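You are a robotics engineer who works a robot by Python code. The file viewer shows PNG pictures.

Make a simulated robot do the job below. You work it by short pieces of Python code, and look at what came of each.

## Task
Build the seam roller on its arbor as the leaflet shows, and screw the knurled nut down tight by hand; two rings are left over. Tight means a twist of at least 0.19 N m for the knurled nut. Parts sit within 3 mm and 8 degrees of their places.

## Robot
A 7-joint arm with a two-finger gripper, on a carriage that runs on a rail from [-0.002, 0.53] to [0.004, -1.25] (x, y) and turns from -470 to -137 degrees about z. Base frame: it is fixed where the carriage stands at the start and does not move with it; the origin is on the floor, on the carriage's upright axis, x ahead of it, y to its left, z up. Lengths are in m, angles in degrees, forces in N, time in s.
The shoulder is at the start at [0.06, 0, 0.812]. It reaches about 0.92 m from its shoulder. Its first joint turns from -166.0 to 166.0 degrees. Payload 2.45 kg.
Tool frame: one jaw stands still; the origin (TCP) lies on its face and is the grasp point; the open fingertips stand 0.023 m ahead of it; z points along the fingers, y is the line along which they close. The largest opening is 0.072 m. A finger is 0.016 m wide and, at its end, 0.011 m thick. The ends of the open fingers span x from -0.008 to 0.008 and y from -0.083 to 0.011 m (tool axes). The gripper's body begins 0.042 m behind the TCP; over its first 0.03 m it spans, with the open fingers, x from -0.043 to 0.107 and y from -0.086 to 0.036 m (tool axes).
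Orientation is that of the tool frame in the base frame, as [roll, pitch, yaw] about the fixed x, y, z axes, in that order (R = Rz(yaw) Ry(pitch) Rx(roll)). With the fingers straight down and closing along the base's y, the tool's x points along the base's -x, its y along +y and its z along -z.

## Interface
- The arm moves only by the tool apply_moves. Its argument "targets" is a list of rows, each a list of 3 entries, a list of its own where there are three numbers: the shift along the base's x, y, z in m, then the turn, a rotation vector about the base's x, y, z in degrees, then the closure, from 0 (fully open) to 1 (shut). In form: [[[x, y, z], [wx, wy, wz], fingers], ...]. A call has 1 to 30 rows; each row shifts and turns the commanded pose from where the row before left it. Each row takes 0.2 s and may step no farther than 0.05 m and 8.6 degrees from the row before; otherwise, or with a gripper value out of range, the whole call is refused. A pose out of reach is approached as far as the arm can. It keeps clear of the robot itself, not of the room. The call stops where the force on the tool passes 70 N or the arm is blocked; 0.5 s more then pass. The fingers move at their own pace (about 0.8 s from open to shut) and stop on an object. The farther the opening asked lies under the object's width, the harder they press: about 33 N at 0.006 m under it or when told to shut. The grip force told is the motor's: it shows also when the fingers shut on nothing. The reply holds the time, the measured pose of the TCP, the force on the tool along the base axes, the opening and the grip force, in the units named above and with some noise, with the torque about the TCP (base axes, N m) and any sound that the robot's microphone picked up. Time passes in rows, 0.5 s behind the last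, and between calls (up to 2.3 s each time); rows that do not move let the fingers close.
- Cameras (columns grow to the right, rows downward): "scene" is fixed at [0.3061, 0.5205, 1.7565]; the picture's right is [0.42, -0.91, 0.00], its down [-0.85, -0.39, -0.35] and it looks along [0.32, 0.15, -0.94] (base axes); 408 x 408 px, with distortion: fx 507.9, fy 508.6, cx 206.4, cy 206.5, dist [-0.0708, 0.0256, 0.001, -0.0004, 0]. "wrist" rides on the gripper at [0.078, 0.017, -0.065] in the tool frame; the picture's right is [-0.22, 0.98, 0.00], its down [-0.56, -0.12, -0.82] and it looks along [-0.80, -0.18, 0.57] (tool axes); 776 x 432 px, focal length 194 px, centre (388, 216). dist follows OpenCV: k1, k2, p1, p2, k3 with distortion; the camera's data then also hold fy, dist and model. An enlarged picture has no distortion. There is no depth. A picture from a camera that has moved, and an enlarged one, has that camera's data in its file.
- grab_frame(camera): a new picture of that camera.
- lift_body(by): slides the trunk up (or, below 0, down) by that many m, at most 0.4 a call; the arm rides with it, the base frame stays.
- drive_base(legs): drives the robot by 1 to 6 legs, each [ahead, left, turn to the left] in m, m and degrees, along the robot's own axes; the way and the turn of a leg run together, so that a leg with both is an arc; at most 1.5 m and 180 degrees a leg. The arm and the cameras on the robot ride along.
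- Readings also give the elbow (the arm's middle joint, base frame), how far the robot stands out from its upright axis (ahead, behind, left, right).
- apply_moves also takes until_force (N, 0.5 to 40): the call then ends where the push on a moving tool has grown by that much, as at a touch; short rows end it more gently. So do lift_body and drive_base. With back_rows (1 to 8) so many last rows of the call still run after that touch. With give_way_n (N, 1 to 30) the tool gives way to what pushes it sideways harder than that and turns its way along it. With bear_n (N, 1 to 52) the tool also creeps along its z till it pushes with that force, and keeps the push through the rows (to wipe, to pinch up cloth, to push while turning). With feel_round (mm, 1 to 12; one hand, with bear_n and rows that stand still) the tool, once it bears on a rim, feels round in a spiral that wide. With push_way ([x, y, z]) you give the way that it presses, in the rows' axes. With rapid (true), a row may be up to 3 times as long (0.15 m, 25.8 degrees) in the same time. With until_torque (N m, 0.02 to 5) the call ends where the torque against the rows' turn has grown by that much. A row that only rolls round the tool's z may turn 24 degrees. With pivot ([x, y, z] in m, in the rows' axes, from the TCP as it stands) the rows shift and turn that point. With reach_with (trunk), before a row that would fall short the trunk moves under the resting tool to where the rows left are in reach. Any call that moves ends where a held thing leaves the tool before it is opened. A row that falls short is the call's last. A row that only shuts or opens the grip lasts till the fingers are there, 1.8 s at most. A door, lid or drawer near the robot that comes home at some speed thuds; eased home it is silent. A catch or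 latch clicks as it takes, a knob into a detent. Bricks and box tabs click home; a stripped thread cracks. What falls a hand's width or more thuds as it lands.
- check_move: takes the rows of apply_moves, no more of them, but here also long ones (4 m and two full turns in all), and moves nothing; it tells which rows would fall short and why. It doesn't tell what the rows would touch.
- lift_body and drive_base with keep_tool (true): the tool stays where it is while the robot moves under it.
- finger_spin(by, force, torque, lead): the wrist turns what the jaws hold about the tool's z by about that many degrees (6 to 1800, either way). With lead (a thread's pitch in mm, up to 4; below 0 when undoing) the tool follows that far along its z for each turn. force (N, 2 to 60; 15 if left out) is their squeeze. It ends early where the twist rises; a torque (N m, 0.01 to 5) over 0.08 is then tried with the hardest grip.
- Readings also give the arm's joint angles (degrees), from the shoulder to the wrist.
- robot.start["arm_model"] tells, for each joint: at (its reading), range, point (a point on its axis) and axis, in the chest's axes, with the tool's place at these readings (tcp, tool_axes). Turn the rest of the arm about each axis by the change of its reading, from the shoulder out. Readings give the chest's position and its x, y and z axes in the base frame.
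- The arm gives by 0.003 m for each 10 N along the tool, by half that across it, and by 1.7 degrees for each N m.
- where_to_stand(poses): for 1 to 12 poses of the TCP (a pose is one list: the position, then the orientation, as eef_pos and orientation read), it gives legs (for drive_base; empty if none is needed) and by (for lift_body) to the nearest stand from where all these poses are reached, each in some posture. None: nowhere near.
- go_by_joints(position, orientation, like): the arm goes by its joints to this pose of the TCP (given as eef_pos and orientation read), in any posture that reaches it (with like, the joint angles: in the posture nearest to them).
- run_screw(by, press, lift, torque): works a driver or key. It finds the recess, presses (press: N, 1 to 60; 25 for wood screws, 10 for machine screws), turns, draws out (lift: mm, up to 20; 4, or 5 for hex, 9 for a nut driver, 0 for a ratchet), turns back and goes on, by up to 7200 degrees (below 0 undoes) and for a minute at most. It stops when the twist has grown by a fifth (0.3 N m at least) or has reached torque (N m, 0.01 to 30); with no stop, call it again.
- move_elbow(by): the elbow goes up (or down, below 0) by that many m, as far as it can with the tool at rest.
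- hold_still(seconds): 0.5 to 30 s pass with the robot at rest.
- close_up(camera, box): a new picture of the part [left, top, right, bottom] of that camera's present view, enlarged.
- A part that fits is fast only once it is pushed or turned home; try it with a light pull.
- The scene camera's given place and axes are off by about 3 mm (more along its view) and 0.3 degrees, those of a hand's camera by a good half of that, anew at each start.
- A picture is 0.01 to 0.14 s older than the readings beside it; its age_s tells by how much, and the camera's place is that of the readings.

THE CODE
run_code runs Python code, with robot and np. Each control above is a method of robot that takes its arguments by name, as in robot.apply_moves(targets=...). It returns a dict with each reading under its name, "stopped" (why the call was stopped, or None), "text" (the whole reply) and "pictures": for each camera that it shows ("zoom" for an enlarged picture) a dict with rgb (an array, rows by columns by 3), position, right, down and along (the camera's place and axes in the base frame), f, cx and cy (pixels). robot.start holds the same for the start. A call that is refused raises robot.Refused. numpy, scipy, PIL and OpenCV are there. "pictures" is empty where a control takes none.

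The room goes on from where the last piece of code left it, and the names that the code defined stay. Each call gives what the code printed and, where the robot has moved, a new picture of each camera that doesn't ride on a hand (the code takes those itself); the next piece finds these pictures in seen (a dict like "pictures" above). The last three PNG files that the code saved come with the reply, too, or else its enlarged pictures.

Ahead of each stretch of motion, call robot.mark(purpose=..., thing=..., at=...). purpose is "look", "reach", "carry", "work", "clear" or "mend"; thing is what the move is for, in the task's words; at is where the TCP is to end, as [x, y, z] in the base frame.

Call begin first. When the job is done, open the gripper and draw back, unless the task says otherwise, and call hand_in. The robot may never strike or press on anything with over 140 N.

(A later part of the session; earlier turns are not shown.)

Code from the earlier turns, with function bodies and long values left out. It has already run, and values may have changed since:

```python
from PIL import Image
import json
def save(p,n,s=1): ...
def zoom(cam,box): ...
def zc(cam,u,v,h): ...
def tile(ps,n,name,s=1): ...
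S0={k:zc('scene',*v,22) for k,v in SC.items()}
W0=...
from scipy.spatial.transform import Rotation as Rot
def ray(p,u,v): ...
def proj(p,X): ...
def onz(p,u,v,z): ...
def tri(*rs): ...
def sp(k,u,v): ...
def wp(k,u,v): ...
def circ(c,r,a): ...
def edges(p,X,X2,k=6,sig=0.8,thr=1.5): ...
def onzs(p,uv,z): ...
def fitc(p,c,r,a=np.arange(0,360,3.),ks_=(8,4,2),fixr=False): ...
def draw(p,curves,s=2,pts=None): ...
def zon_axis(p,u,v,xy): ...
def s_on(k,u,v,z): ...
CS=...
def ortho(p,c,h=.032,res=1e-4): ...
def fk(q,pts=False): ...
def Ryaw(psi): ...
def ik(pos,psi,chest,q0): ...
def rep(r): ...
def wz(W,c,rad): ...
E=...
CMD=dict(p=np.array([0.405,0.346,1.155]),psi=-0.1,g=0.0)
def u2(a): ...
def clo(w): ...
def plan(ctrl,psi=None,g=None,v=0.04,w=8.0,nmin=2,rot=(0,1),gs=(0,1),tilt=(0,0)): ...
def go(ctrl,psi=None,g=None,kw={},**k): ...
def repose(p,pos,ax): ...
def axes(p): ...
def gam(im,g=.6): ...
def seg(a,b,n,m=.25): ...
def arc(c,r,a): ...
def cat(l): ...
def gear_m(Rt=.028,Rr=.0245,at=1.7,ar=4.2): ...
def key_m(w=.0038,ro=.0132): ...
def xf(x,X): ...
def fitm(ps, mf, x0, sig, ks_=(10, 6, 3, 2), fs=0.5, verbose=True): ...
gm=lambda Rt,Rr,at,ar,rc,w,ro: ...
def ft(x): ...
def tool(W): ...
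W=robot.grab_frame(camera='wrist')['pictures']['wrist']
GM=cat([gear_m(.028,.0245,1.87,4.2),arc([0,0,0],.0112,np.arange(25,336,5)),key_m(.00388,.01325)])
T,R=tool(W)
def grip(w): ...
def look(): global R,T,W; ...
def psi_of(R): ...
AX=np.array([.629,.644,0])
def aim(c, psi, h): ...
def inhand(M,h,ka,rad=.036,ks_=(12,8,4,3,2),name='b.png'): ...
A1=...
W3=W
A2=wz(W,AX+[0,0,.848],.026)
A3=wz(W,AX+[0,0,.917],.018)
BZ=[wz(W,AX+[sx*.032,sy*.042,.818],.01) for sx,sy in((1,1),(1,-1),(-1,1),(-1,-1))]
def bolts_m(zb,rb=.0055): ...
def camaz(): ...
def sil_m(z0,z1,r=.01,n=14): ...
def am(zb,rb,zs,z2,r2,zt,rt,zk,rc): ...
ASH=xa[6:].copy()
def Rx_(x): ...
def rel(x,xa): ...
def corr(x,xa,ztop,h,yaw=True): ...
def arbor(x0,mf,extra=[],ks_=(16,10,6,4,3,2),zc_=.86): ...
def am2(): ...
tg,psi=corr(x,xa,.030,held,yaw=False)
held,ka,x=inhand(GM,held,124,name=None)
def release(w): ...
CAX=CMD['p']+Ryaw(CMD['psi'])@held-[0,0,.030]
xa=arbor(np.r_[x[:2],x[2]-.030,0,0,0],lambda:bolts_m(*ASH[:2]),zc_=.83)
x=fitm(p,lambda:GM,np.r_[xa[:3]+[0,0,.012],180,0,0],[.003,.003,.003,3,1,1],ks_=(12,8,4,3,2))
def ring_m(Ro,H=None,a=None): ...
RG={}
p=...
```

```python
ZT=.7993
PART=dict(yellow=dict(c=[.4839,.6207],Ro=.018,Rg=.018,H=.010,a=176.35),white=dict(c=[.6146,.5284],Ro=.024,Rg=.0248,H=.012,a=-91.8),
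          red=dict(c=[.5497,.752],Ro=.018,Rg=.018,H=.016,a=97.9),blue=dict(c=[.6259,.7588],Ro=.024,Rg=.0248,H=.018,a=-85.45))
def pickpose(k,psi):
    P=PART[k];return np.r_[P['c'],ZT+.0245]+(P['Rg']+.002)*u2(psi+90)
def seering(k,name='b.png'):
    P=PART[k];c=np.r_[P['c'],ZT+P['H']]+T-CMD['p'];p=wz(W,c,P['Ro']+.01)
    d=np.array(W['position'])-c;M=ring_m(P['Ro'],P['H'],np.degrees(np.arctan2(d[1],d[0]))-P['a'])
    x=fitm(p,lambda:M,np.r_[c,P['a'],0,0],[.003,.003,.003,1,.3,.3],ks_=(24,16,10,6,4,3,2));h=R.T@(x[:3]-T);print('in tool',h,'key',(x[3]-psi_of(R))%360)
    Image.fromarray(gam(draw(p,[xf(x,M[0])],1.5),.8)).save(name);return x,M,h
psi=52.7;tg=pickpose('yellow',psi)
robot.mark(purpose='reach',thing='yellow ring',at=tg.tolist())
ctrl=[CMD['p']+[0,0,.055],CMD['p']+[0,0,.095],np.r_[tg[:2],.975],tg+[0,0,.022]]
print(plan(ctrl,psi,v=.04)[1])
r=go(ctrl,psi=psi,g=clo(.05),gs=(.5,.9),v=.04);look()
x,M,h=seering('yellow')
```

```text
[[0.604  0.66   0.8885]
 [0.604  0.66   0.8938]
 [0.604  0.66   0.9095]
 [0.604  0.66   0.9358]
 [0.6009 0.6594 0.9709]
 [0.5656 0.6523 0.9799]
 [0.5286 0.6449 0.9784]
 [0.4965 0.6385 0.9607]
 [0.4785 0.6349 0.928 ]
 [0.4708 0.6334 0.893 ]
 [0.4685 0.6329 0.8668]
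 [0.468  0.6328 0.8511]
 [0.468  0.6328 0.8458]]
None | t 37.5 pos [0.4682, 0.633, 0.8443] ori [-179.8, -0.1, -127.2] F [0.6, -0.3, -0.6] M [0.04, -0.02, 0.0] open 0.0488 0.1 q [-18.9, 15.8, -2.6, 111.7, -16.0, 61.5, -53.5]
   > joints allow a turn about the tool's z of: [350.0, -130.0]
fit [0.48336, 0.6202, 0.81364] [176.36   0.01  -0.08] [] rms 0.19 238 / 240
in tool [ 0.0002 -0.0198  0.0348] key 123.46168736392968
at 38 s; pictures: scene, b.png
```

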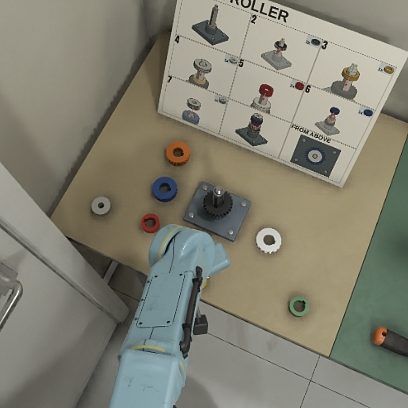

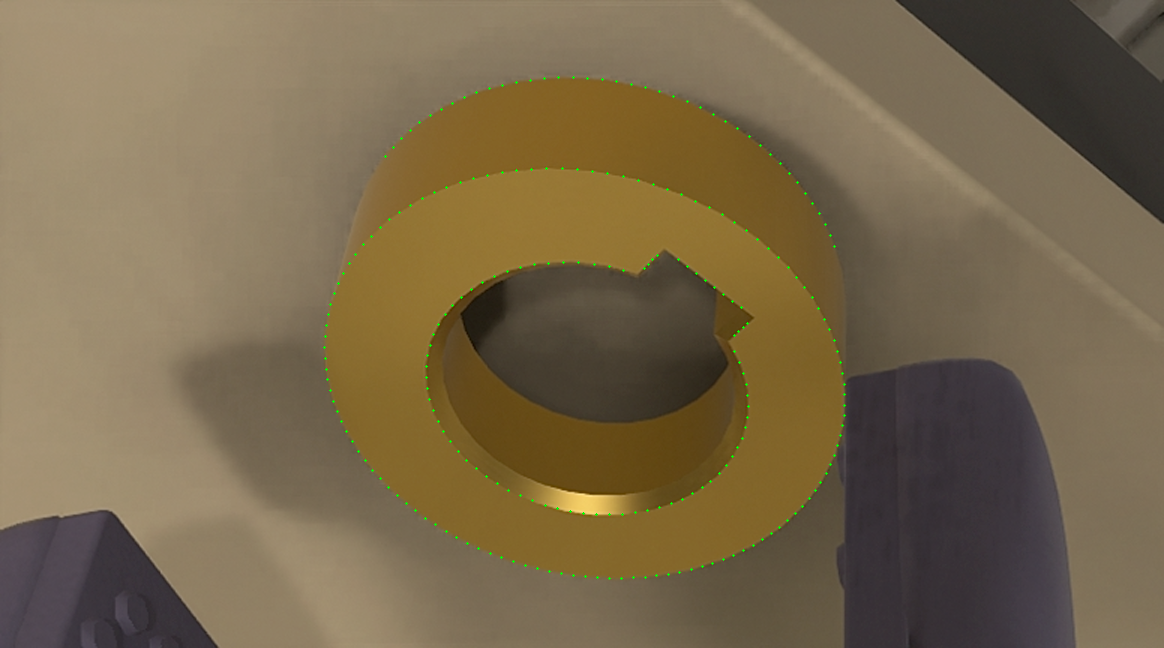

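```python
def take(k,x,M,h):
    P=PART[k];want=np.array([0,-(P['Rg']+.0018),.024-P['H']])
    r=go([CMD['p']+Ryaw(CMD['psi'])@(h-want)],v=.005,kw=dict(until_force=4))
    if r['stopped']: raise RuntimeError('touch')
    grip(0);look()
    return inhand(M,[0,-P['Rg'],want[2]],x[3]-psi_of(R),rad=P['Ro']+.01,ks_=(20,12,8,4,3,2))
held,ka,x=take('yellow',x,M,h)
```

```text
None | t 39.0 pos [0.4672, 0.6317, 0.8242] ori [-179.7, -0.1, -127.1] F [0.3, 0.8, 0.4] M [0.0, 0.0, -0.01] open 0.0488 0.0 q [-18.8, 17.3, -2.4, 113.5, -14.7, 57.5, -52.3]
   > joints allow a turn about the tool's z of: [350.0, -130.0]
None | t 39.8 pos [0.4671, 0.6316, 0.8242] ori [-179.7, -0.1, -127.1] F [0.5, 0.3, 0.7] M [0.0, 0.0, 0.0] open 0.0338 33.5 q [-18.8, 17.3, -2.4, 113.5, -14.7, 57.5, -52.3]
   > mean force: [0.04, -0.15, 0.19]
   > joints allow a turn about the tool's z of: [350.0, -130.0]
fit [0.48181, 0.62096, 0.81285] [175.48  -0.01  -0.17] [] rms 0.26 203 / 240
in tool [ 0.0004 -0.0178  0.0148] key 122.6
at 40 s; pictures: scene, b.png
```

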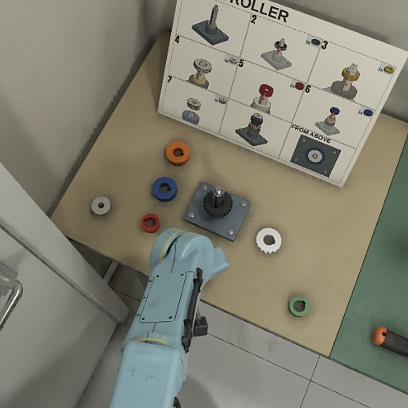

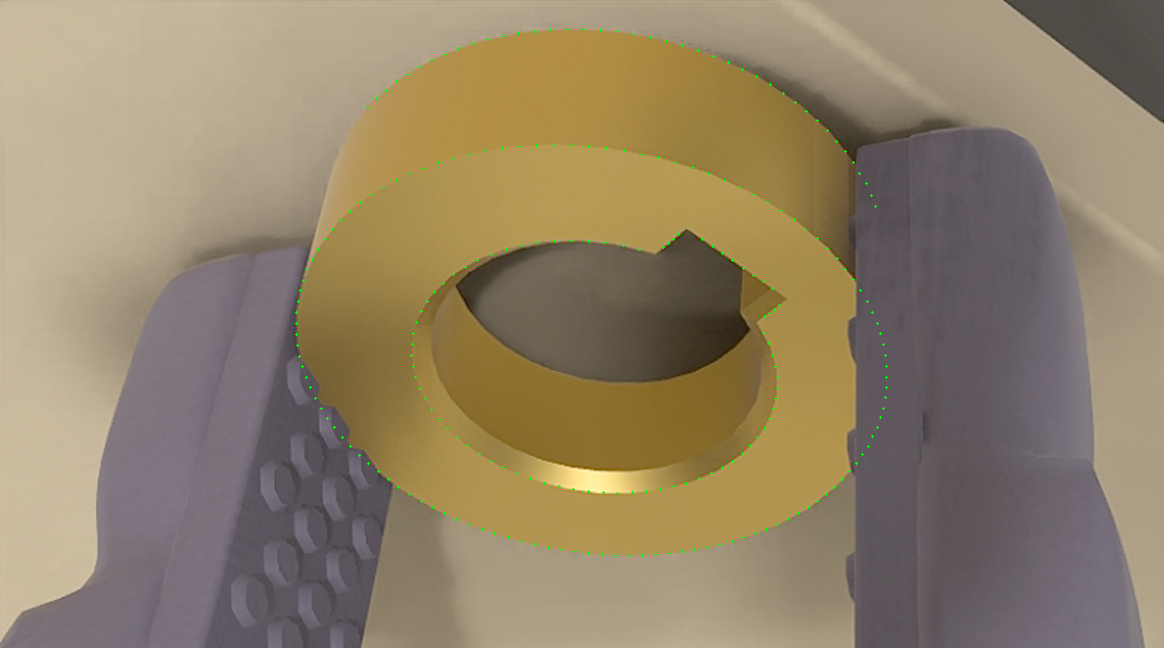

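```python
def carry(k,held,ka,zend,rot=(.1,.9)):
    P=PART[k];psi=(180.2-ka+180)%360-180
    tg=CAX+[0,0,.091+P['H']]-Ryaw(psi)@held
    robot.mark(purpose='carry',thing=k+' ring',at=(CAX+[0,0,zend]-Ryaw(psi)@held).tolist())
    ctrl=[CMD['p']+[0,0,.06],np.r_[CMD['p'][:2]*.85+tg[:2]*.15,.985],np.r_[tg[:2],.99],tg]
    rows,X,Y,G=plan(ctrl,psi,v=.028,w=7.5,rot=rot)
    C=np.array([p+Ryaw(y)@held for p,y in zip(X,Y)])-CAX
    near=np.hypot(C[:,0],C[:,1])<P['Rg']+.035;cl=(C[near,2]-P['H']-.081).min();print(len(rows),'rows, clearance',cl);assert cl>.008
    r=go(ctrl,psi=psi,v=.028,w=7.5,rot=rot);look()
    if r['stopped']: save(W,'a.png',2);raise RuntimeError('stopped')
carry('yellow',held,ka,.027)
held,ka,x=inhand(M,held,ka,rad=.028)
def am3(z0,z1): return cat([bolts_m(*ASH[:2]),sil_m(z0,z1)])
xa=arbor(np.r_[CAX+T-CMD['p'],0,0,0],lambda:am3(.014,.05));rel(x,xa)
p=wz(W,xa[:3]+[0,0,.012],.036)
y=fitm(p,lambda:GM,np.r_[xa[:3]+[0,0,.012],180.4,0,0],[.003,.003,.003,3,1,1],ks_=(12,8,4,3,2));rel(y,xa)
```

```text
15 rows, clearance 0.009999999999999981
None | t 43.1 pos [0.6129, 0.6547, 0.9611] ori [180.0, -0.1, -122.5] F [-0.2, -0.4, -0.1] M [0.02, 0.0, 0.01] open 0.0338 33.3 q [-15.2, 31.9, -1.2, 63.5, -31.2, 102.1, -75.1]
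   > joints allow a turn about the tool's z of: [330.0, -110.0]
fit [0.62764, 0.64295, 0.95155] [179.93   0.25   0.11] [] rms 0.28 202 / 240
in tool [ 0.0004 -0.0177  0.0147] key 122.49
fit [0.6281, 0.64288, 0.84895] [ 0.17  0.54 -0.78] [] rms 0.48 138 / 100
ring top in arbor frame mm [  0.95   1.05 102.6 ] yaw err -0.25 tilt [-0.3  0.9]
fit [0.62833, 0.64284, 0.86117] [180.45   0.06   0.06] [] rms 0.24 219 / 287
ring top in arbor frame mm [ 0.39  0.07 12.22] yaw err 0.28 tilt [-0.49  0.84]
at 43 s; pictures: scene, b.png, a.png
```

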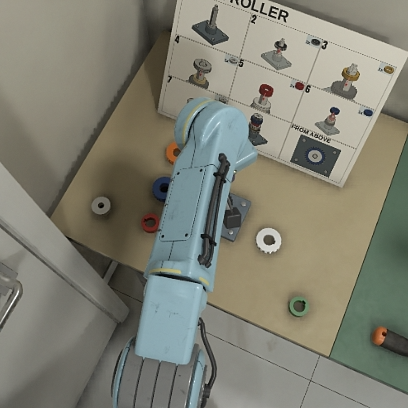

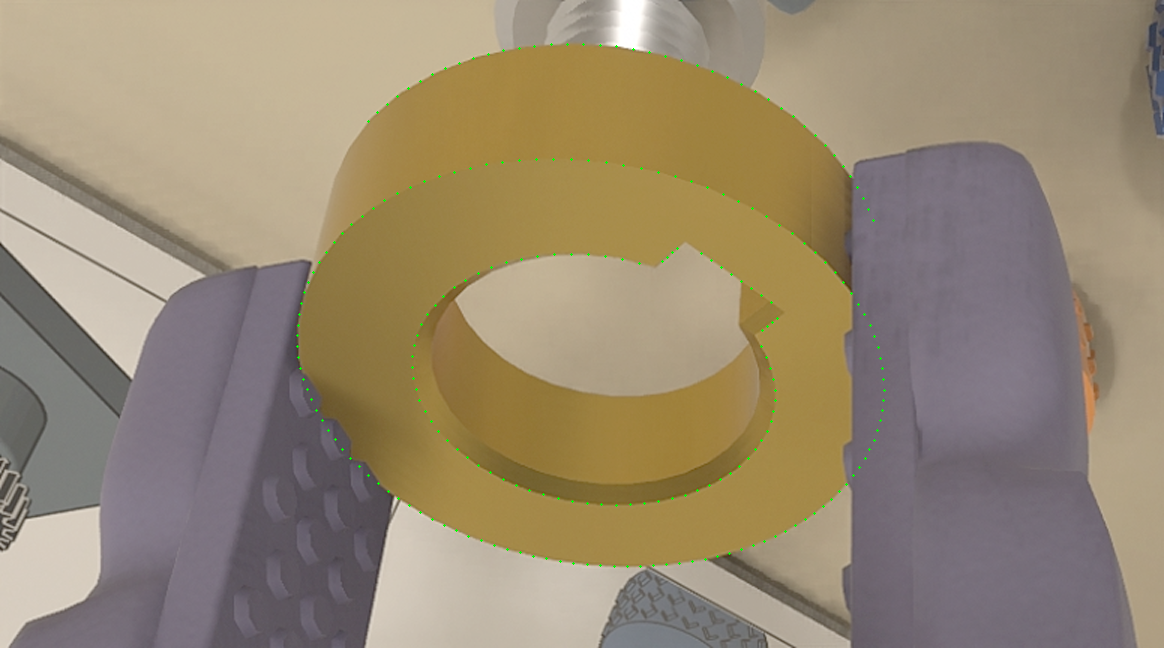

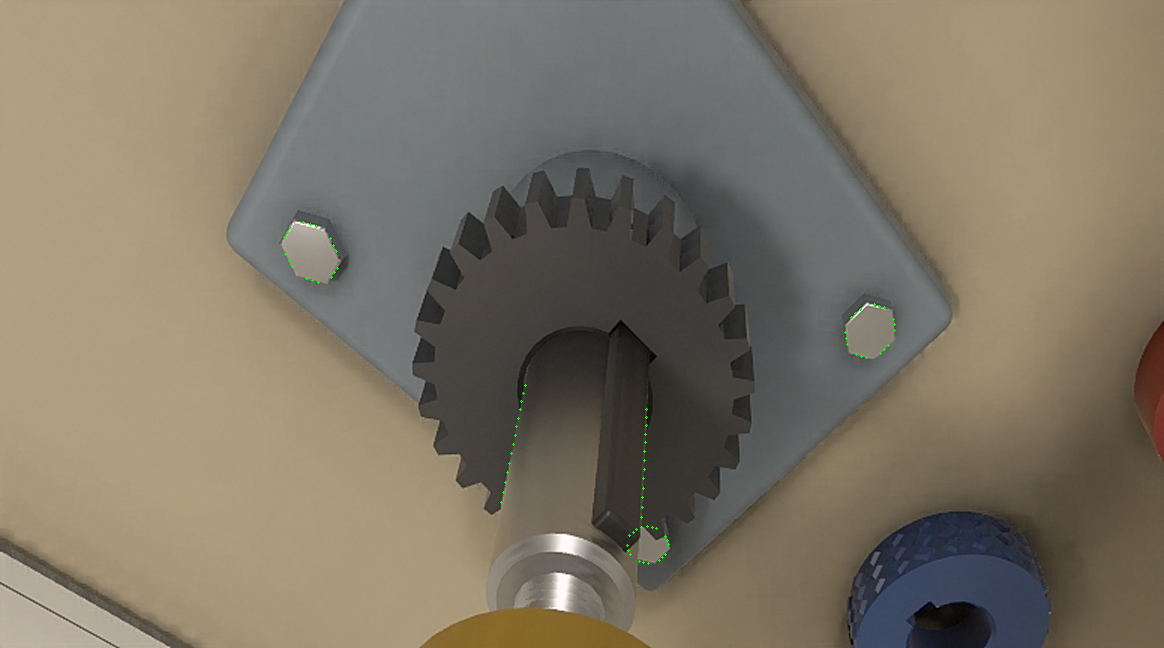

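```python
def bolts_m(zb,rb=.0055,bx=.032,by=.042):
    l=[]
    for sx in(1,-1):
        for sy in(1,-1):
            c=np.array([sx*bx,sy*by,zb]);l+=[seg(c+rb*u2(a),c+rb*u2(a+60),3,.3) for a in range(0,360,60)]
    return cat(l)
def am(zb,rb,bx,by,zs,z2,r2,zt,rt):
    a,D=camaz()
    return cat([bolts_m(zb,rb,bx,by),arc([0,0,0],.01696,a+np.arange(-125,126,5)),arc([0,0,zs],.00997,a+np.arange(-120,121,6)),arc([0,0,z2],r2,a+np.arange(-80,81,8)),arc([0,0,zt],rt,np.arange(0,360,8)),sil_m(.003,.06,.00997)])
Wn=W;W=W3
y0=fitm([A1,A2,A3]+[b for b in BZ if b],am,[.6286,.642,.8495,0,0,0,-.0284,.00534,.032,.042,.066,.0676,.0085,.0805,.005],[.003,.003,.003,1,.02,.02,.002,3e-4,3e-4,3e-4,.002,.002,3e-4,.002,2e-4],ks_=(6,4,3,2,2))
W=Wn;ASH=y0[6:]
def am3(z0,z1,top=True,tip=False):
    a,D=camaz();l=[bolts_m(*ASH[:4])]
    if z1>z0: l.append(sil_m(z0,z1,.00997))
    if top: l+=[arc([0,0,ASH[4]],.00997,a+np.arange(-90,91,5)),arc([0,0,ASH[5]],ASH[6],a+np.arange(-70,71,7))]
    if tip: l.append(arc([0,0,ASH[7]],ASH[8],np.arange(0,360,8)))
    return cat(l)
def arbor(mf,extra=[],zc_=.86):
    ps=[wz(W,AX+[0,0,zc_],.05)]+[wz(W,AX+[sx*.032,sy*.042,.82],.012) for sx,sy in((1,1),(1,-1),(-1,1),(-1,-1))]+extra
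    ps=[p for p in ps if p];M=mf()
    xa=fitm(ps[:1],lambda:M,np.r_[CAX+T-CMD['p'],0.1,0,0],[.003,.003,.003,.3,.02,.02],ks_=(12,8,5,3),verbose=False)
    xa=fitm(ps,lambda:M,np.r_[xa[:4],0,0],[.003,.003,.003,.5,.02,.02],ks_=(6,4,3,2))
    tile([gam(draw(p,[xf(xa,M[0])],1.5),.75) for p in ps[:1]+extra[:1]],1,'a.png');return xa
xa=arbor(lambda:am3(.014,.06),[wz(W,AX+[0,0,.915],.02)]);rel(x,xa);rel(y,xa)
```

```text
fit [0.62796, 0.64208, 0.85027] [ 0.25 -0.02 -0.03] [-0.02779, 0.00532, 0.03192, 0.04176, 0.06524, 0.06683, 0.0085, 0.07971, 0.00499] rms 0.35 695 / 258
fit [0.62818, 0.64277, 0.84994] [ 0.22 -0.01  0.06] [] rms 0.37 298 / 158
ring top in arbor frame mm [ -0.64   0.17 101.61] yaw err -0.3 tilt [0.26 0.05]
ring top in arbor frame mm [ 0.14  0.06 11.23] yaw err 0.23 tilt [ 0.07 -0.01]
at 43 s; pictures: a.png
```

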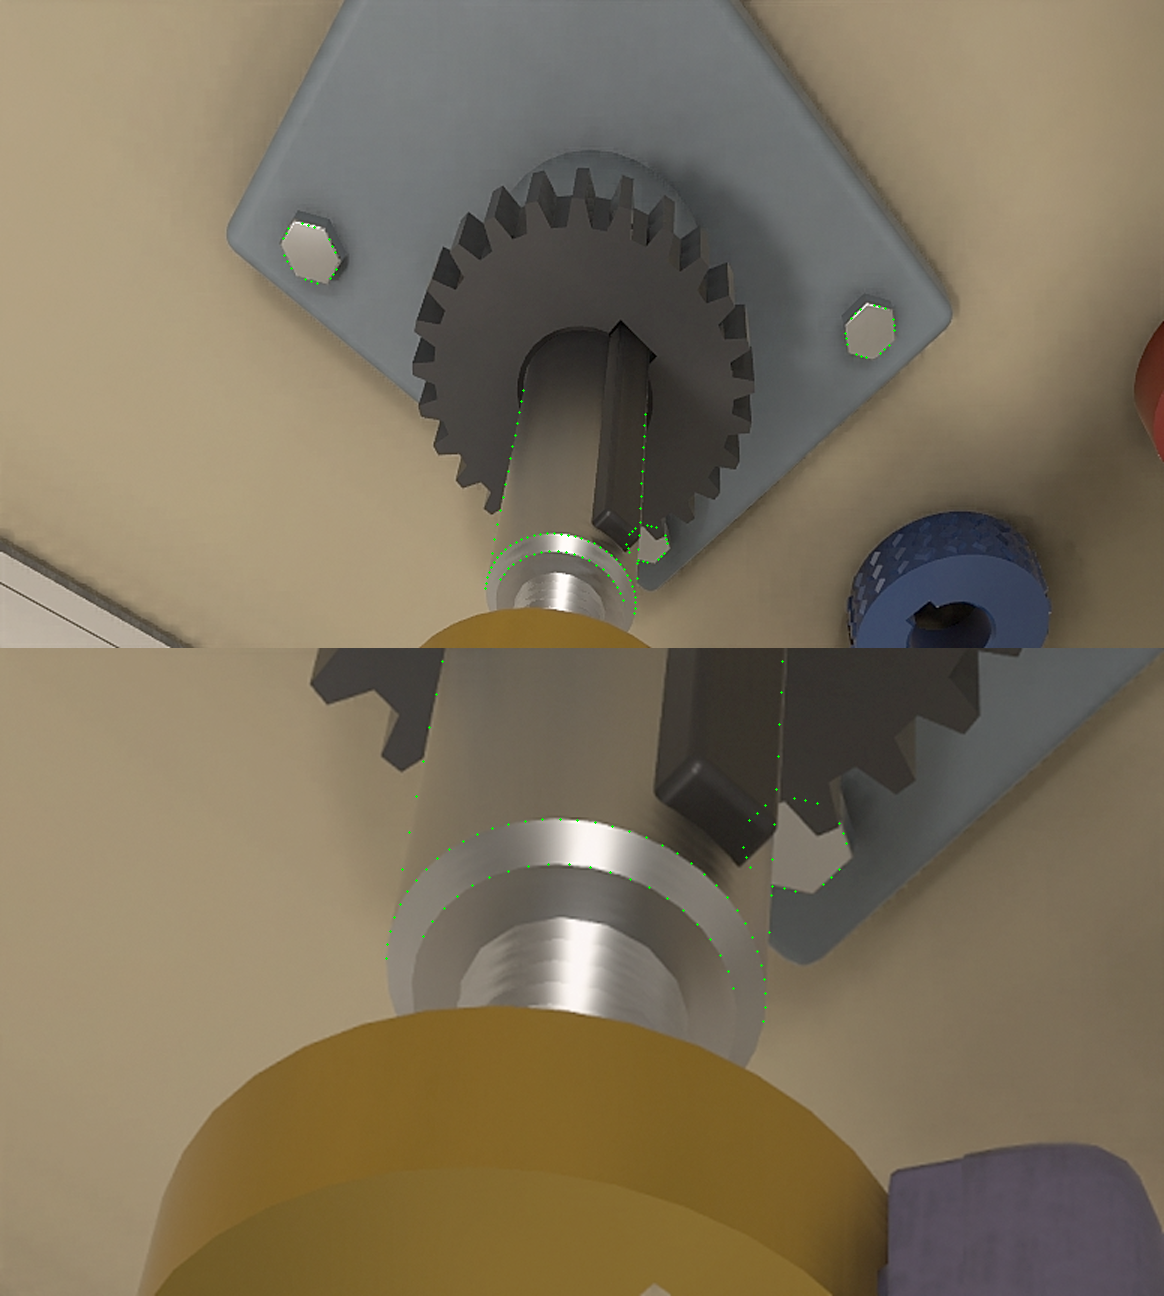

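```python
def slide(x,xa,held,ztop,uf=10):
    tg,psi=corr(x,xa,ztop,held);d=tg-CMD['p'];dp=psi-CMD['psi'];n=int(np.ceil(abs(d[2])/.005))
    rows=[[[d[0]/2*(i<2),d[1]/2*(i<2),d[2]/n],[0,0,dp/2*(i<2)],CMD['g']] for i in range(n)]
    r=rep(robot.apply_moves(targets=json.loads(json.dumps(rows,default=float)),until_force=uf));CMD.update(p=tg,psi=psi)
    if r['stopped']: CMD['p']=np.r_[tg[:2],r['eef_pos'][2]];print('STOPPED, aim was',tg)
    look();return r
r=slide(x,xa,held,.026);save(W,'a.png',2)
held,ka,x=inhand(M,held,ka,rad=.028)
```

```text
ring top in arbor frame mm [ -0.64   0.17 101.61] yaw err -0.3 tilt [0.26 0.05]
None | t 46.8 pos [0.6139, 0.653, 0.8859] ori [-180.0, -0.1, -122.1] F [0.5, -0.1, -0.7] M [0.0, -0.01, 0.02] open 0.0338 33.0 q [-14.7, 33.2, -0.2, 74.8, -24.9, 85.7, -68.4]
   > joints allow a turn about the tool's z of: [330.0, -120.0]
fit [0.62772, 0.64376, 0.873] [180.39   0.12   0.18] [] rms 0.33 151 / 240
in tool [ 0.0004 -0.0177  0.0147] key 122.54
at 47 s; pictures: scene, a.png, b.png
```

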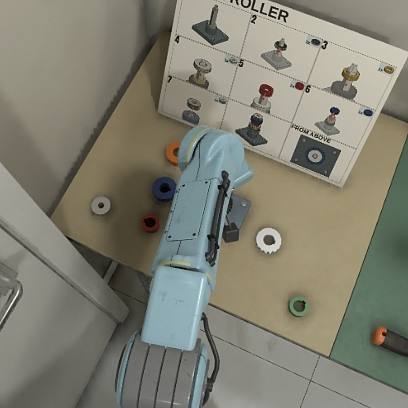

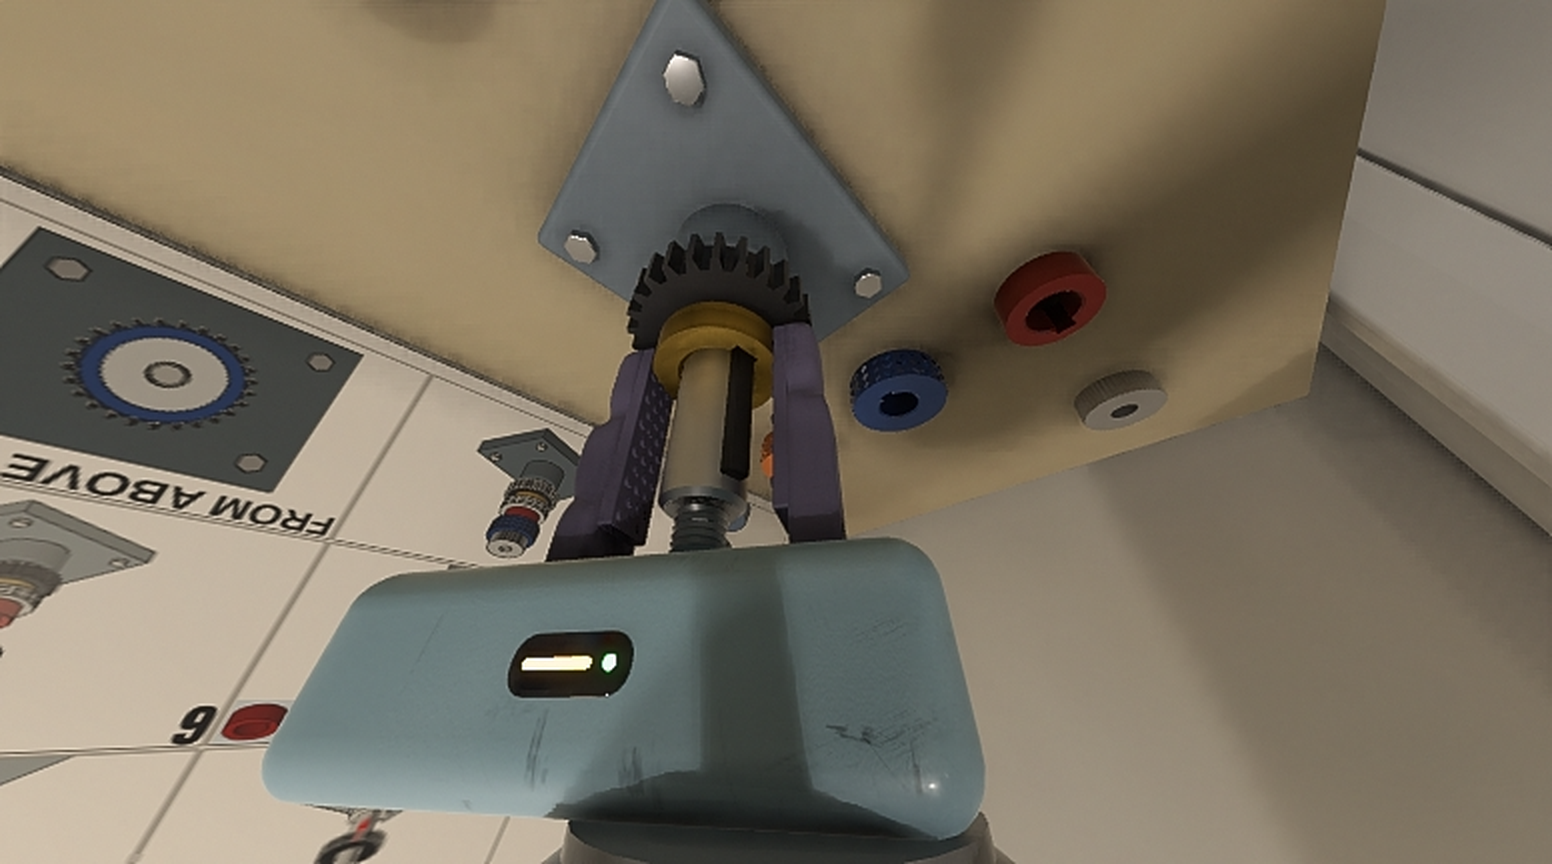

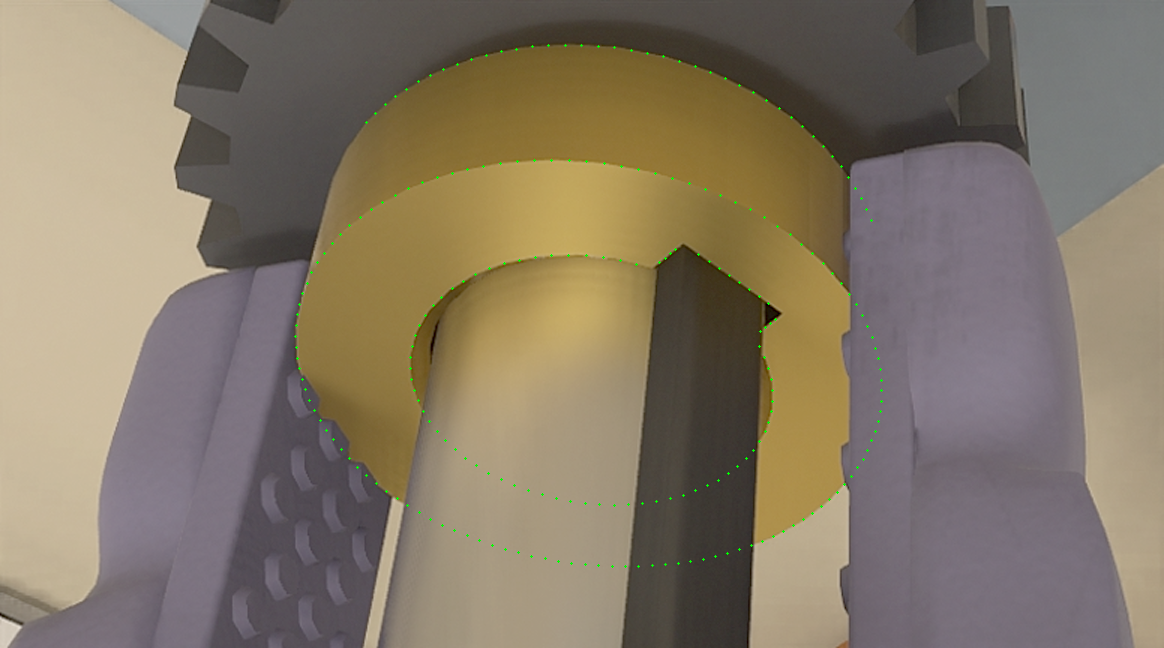

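```python
def seated(k,x,ztop,M):
    # height of this ring's top over the gear's top
    c=CAX+T-CMD['p'];c[:2]=x[:2]
    p=wz(W,c+[0,0,.012],.036);best=None
    a,D=camaz();X,X2=gear_m(.028,.0245,1.87,4.2);sel=np.cos(np.arctan2(X[:,1],X[:,0])+np.pi-np.radians(a))>0.1
    y=fitm(p,lambda:(X[sel],X2[sel]),np.r_[c+[0,0,.012],180.4,0,0],[.001,.001,.002,1,.05,.05],ks_=(12,8,4,3,2))
    p2=wz(W,c+[0,0,ztop],PART[k]['Ro']+.012)
    z=fitm(p2,lambda:M,np.r_[y[:3]+[0,0,ztop-.012],180,0,0],[.002,.002,.003,3,1,1],ks_=(12,8,4,3,2))
    print(k,'over gear top',((z[:3]-y[:3])*1000).round(2),'wanted',round((ztop-.012)*1000,1))
    Image.fromarray(gam(draw(p2,[xf(z,M[0]),xf(y,X[sel])],1.5),.8)).save('c.png')
    return abs(z[2]-y[2]-ztop+.012)<.001
robot.mark(purpose='clear',thing='yellow ring',at=(CMD['p']+[0,0,.09]).tolist())
r=release(.044);look()
assert seated('yellow',x,.022,M)
def nextring(k,psi,w,rot=(.3,.9)):
    tg=pickpose(k,psi)
    robot.mark(purpose='reach',thing=k+' ring',at=tg.tolist())
    p=CMD['p'];ctrl=[np.r_[p[:2],max(.943,p[2]+.02)],np.r_[p[:2],.985],np.r_[tg[:2],.975],tg+[0,0,.012+PART[k]['H']]]
    r=go(ctrl,psi=psi,g=clo(w),gs=(.1,.6),v=.04,rot=rot);look()
    return seering(k)
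x,M,h=nextring('white',CMD['psi'],.062)
```

```text
None | t 47.8 pos [0.6134, 0.653, 0.8862] ori [180.0, -0.1, -122.1] F [-0.4, -0.1, 0.3] M [0.04, 0.01, 0.0] open 0.0441 0.1 q [-14.8, 33.1, -0.2, 74.8, -24.9, 85.8, -68.3]
   > joints allow a turn about the tool's z of: [330.0, -120.0]
fit [0.62781, 0.64375, 0.86248] [180.42  -0.01  -0.01] [] rms 0.22 80 / 97
fit [0.6279, 0.64372, 0.87296] [178.91   1.03   1.44] [] rms 0.25 168 / 240
yellow over gear top [ 0.09 -0.03 10.48] wanted 10.0
None | t 50.5 pos [0.5919, 0.5416, 0.8474] ori [-179.9, 0.0, -122.2] F [0.5, 0.0, -0.1] M [0.01, -0.02, -0.01] open 0.0602 0.2 q [-5.5, 29.0, -2.8, 89.0, -18.8, 72.9, -75.9]
   > joints allow a turn about the tool's z of: [350.0, -110.0]
fit [0.61439, 0.5269, 0.81473] [-91.72  -0.01  -0.11] [] rms 0.2 229 / 240
in tool [ 0.0002 -0.0273  0.0376] key 210.43329420202133
at 50 s; pictures: scene, c.png, b.png
```

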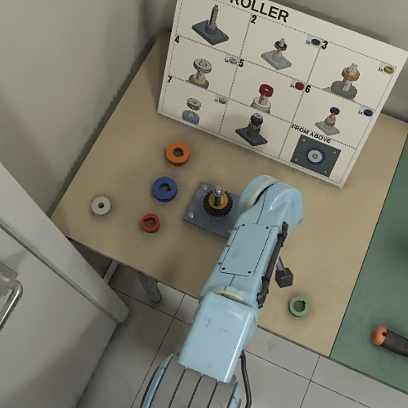

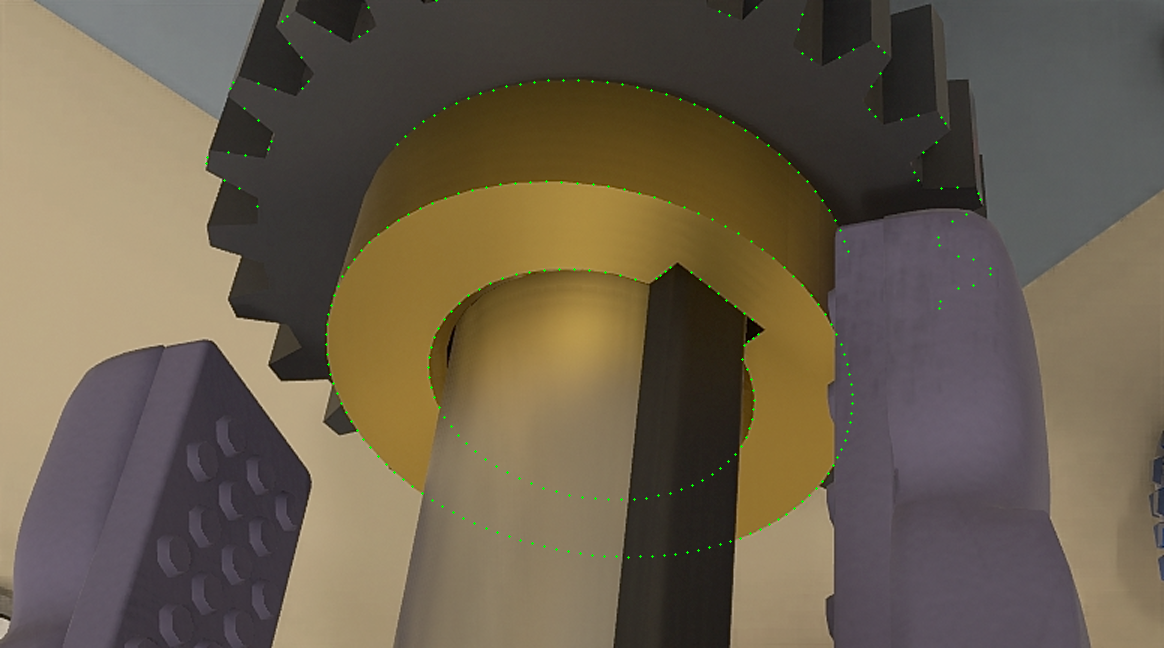

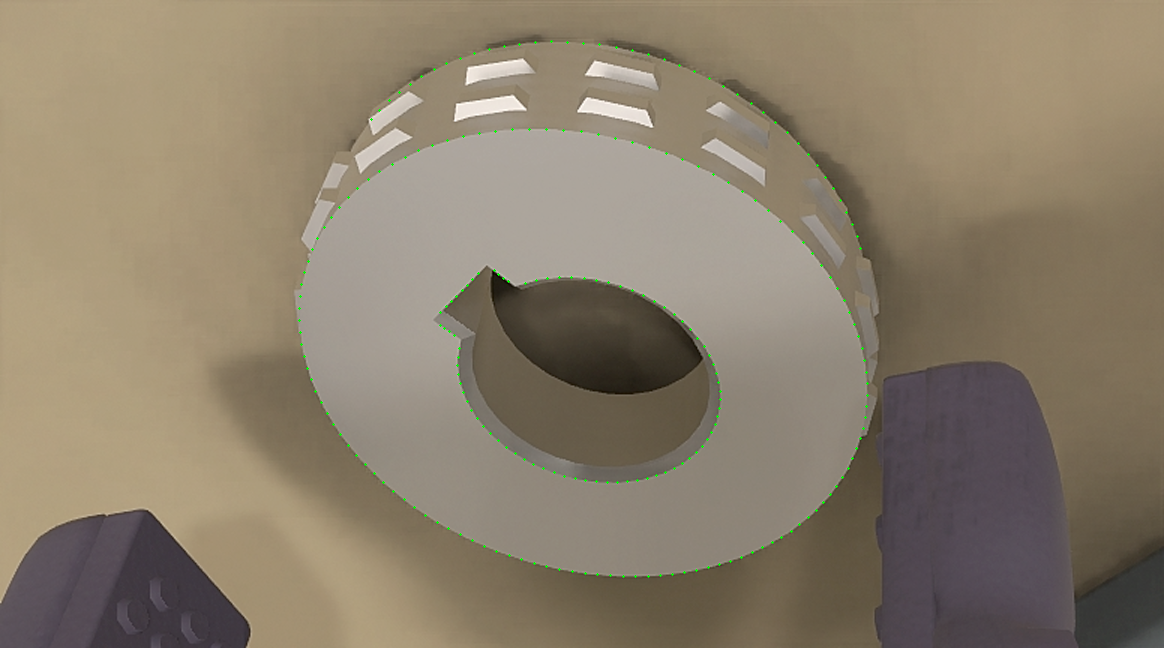

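```python
held,ka,x=take('white',x,M,h)
assert abs(held[0])<.002 and abs(held[1]+.0245)<.002
carry('white',held,ka,.034,rot=(.15,.95))
held,ka,x=inhand(M,held,ka,rad=.034)
xa=arbor(lambda:am3(.024,.055,top=False),[wz(W,AX+[0,0,.89],.03)]);rel(x,xa)
print(seated('yellow',xa,.022,ring_m(.018)))
```

```text
stopped in row 8: the force on the tool changed by as much as was asked; the commanded pose now lies on the row's line, as far along as the tool got | t 52.8 pos [0.592, 0.5422, 0.8231] ori [-179.9, 0.0, -122.2] F [-0.1, -0.7, -0.1] M [-0.01, 0.02, 0.03] open 0.0602 0.1 q [-5.4, 30.5, -2.6, 91.0, -17.4, 68.5, -74.4]
   > joints allow a turn about the tool's z of: [350.0, -120.0]
   > stopped in row 8: the force on the tool changed by as much as was asked; the commanded pose now lies on the row's line, as far along as the tool got
STOPPED
Traceback (most recent call last):
  File "code34", line 2, in <module>
    held,ka,x=take('white',x,M,h)
              ~~~~^^^^^^^^^^^^^^^
  File "code29", line 5, in take
    if r['stopped']: raise RuntimeError('touch')
                     ^^^^^^^^^^^^^^^^^^^^^^^^^^^
RuntimeError: touch
at 53 s; pictures: scene
```

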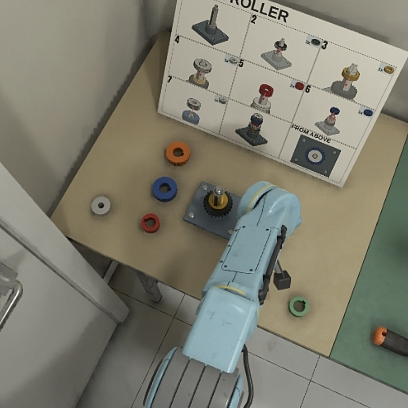

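```python
look();x,M,h=seering('white');print(CMD)
```

```text
fit [0.61427, 0.52808, 0.81566] [-91.7   -0.05   0.01] [] rms 0.23 229 / 240
in tool [ 0.0009 -0.0264  0.0123] key 210.4042267904788
{'p': array([0.592 , 0.5422, 0.8231]), 'psi': np.float64(57.897558538420185), 'g': np.float64(0.13888888888888884)}
at 53 s; pictures: b.png
```

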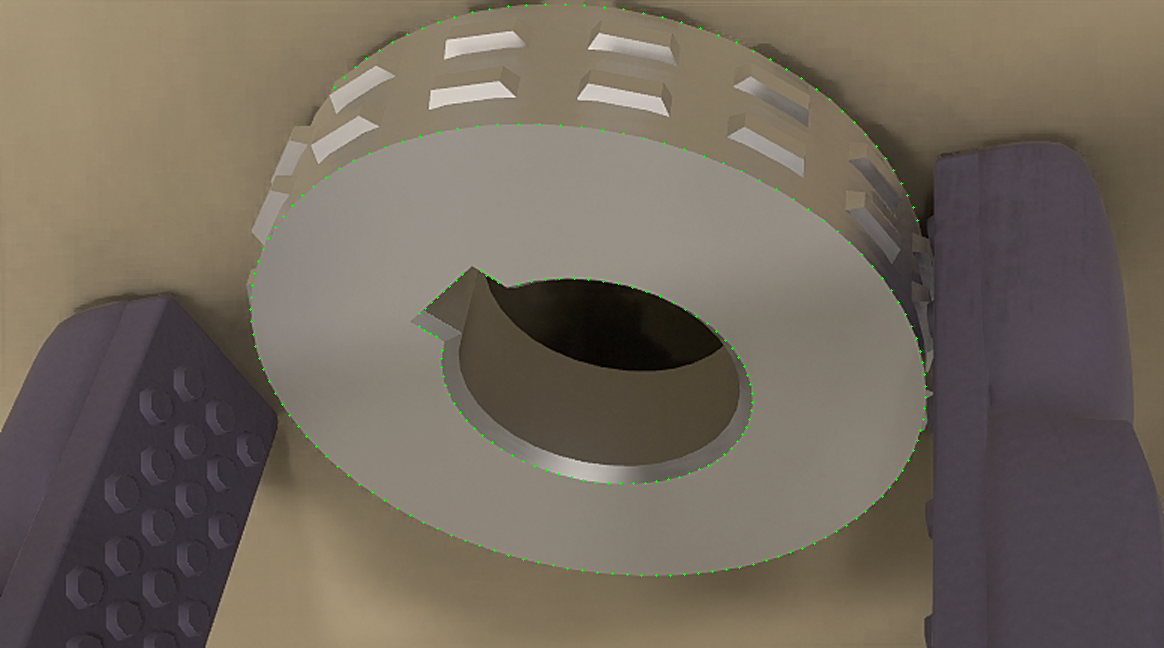

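```python
def take(k,x,M,h,zb=.0252):
    P=PART[k];want=np.array([0,-(P['Rg']+.0018),zb-P['H']])
    r=go([CMD['p']+Ryaw(CMD['psi'])@(h-want)],v=.005,kw=dict(until_force=4))
    if r['stopped']: raise RuntimeError('touch')
    grip(0);look()
    return inhand(M,[0,-P['Rg'],want[2]],x[3]-psi_of(R),rad=P['Ro']+.01,ks_=(20,12,8,4,3,2))
grip(0);look()
held,ka,x=inhand(M,[0.0009,-.0243,.0123],210.4,rad=.034,ks_=(20,12,8,4,3,2))
assert abs(held[0])<.002 and abs(held[1]+.0245)<.002
carry('white',held,ka,.034,rot=(.15,.95))
held,ka,x=inhand(M,held,ka,rad=.034)
xa=arbor(lambda:am3(.024,.05,top=False),[wz(W,AX+[0,0,.89],.03)]);rel(x,xa)
print(seated('yellow',xa,.022,ring_m(.018)))
```

```text
None | t 53.8 pos [0.592, 0.5422, 0.8231] ori [-180.0, 0.0, -122.2] F [-0.1, -0.2, -0.1] M [-0.04, -0.01, 0.05] open 0.048 32.5 q [-5.4, 30.5, -2.6, 91.0, -17.4, 68.6, -74.4]
   > mean force: [0.15, -0.29, 0.5]
   > joints allow a turn about the tool's z of: [350.0, -120.0]
fit [0.61259, 0.52889, 0.81567] [268.84  -0.     0.04] [] rms 0.22 218 / 240
in tool [ 0.0011 -0.0246  0.0122] key 210.92
19 rows, clearance 0.009999999999999981
None | t 58.1 pos [0.6427, 0.6629, 0.9633] ori [-179.8, 0.0, 149.2] F [0.2, -0.6, -1.5] M [0.05, 0.0, -0.03] open 0.048 32.2 q [-23.8, 39.1, -20.3, 52.2, -23.2, 110.4, 2.7]
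   > joints allow a turn about the tool's z of: [230.0, -190.0]
fit [0.6298, 0.64324, 0.9549] [180.08   0.01   0.03] [] rms 0.21 217 / 240
in tool [ 0.001  -0.0246  0.0123] key 210.87
fit [0.62869, 0.64288, 0.84977] [ 0.08  0.   -0.01] [] rms 0.42 116 / 100
ring top in arbor frame mm [  1.13   0.36 105.13] yaw err -0.0 tilt [0.01 0.04]
fit [0.62877, 0.64254, 0.86176] [180.39  -0.     0.  ] [] rms 0.16 85 / 97
fit [0.62869, 0.64245, 0.87154] [179.29  -0.06  -0.03] [] rms 0.23 134 / 199
yellow over gear top [-0.08 -0.1   9.77] wanted 10.0
True
at 58 s; pictures: scene, b.png, a.png, c.png
```

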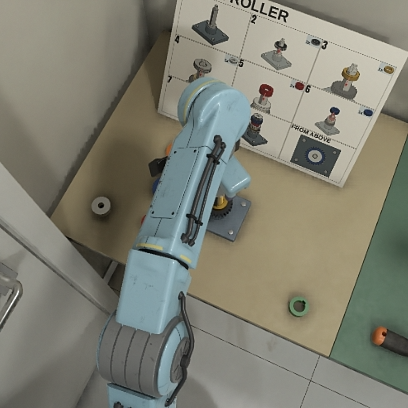

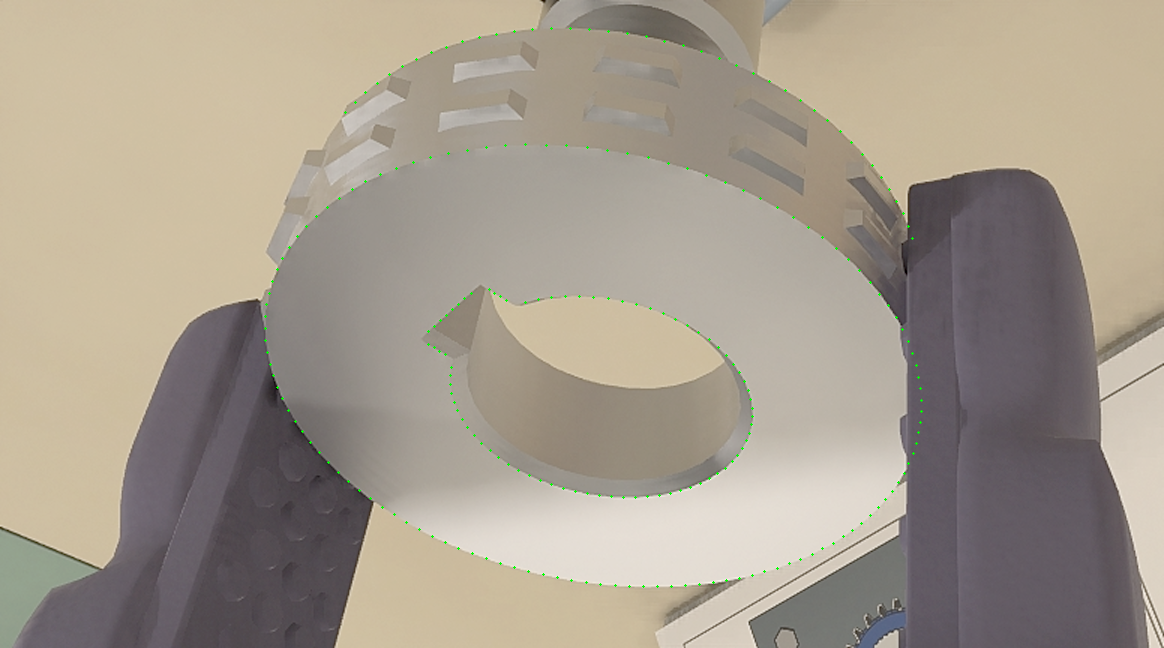

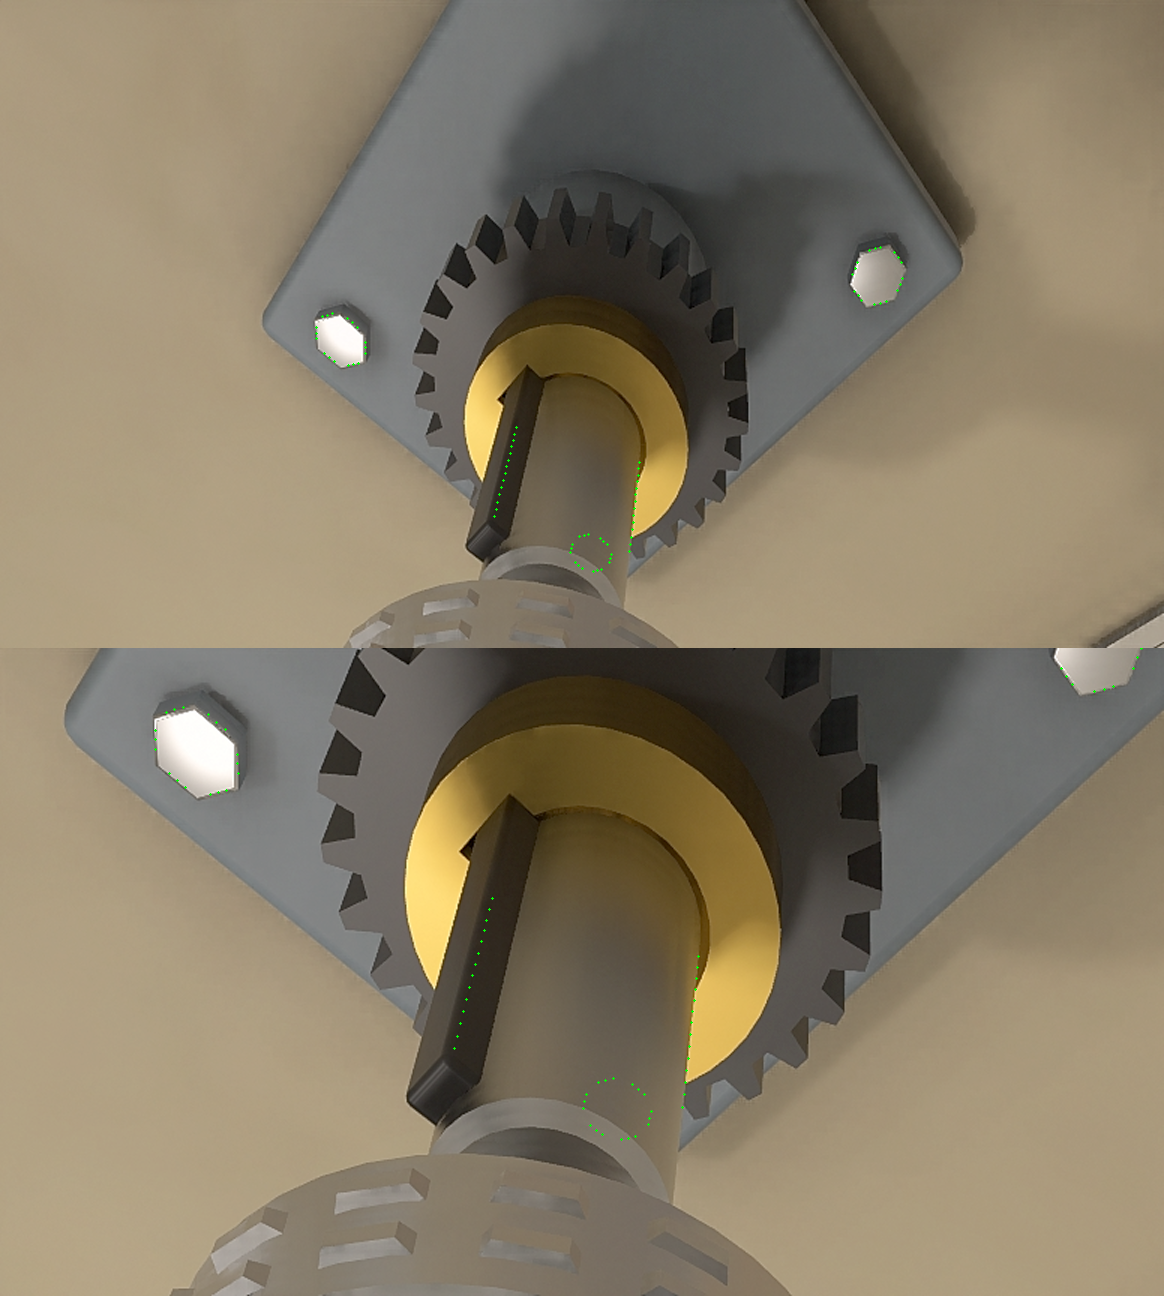

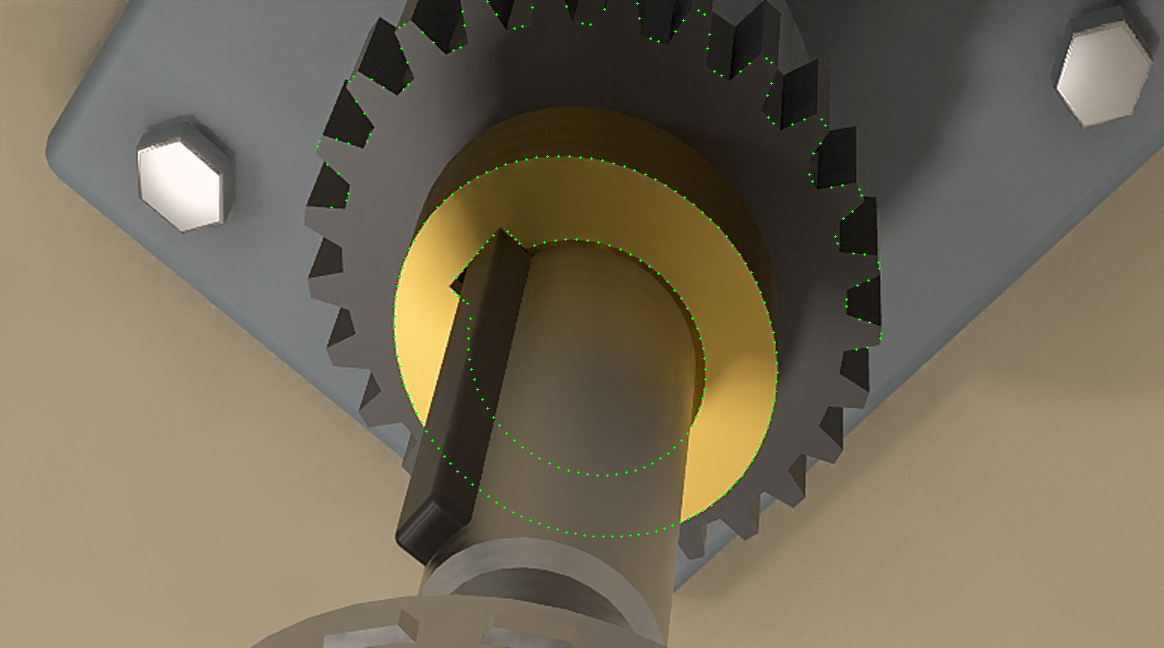

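```python
xa[:2]=[.62868,.6426]
r=slide(x,xa,held,.0343);save(W,'a.png',2)
held,ka,x=inhand(M,held,ka,rad=.034)
```

```text
ring top in arbor frame mm [  1.14   0.64 105.13] yaw err -0.0 tilt [0.01 0.04]
None | t 61.5 pos [0.6419, 0.6629, 0.8913] ori [-179.9, 0.0, 149.2] F [1.0, 0.2, 0.0] M [-0.03, 0.0, -0.05] open 0.048 32.4 q [-25.0, 38.9, -19.6, 65.1, -15.5, 93.2, 9.5]
   > joints allow a turn about the tool's z of: [240.0, -200.0]
fit [0.62749, 0.64172, 0.88414] [180.14   0.08   0.1 ] [] rms 0.22 165 / 240
in tool [ 0.0011 -0.0246  0.0122] key 210.9
at 62 s; pictures: scene, a.png, b.png
```

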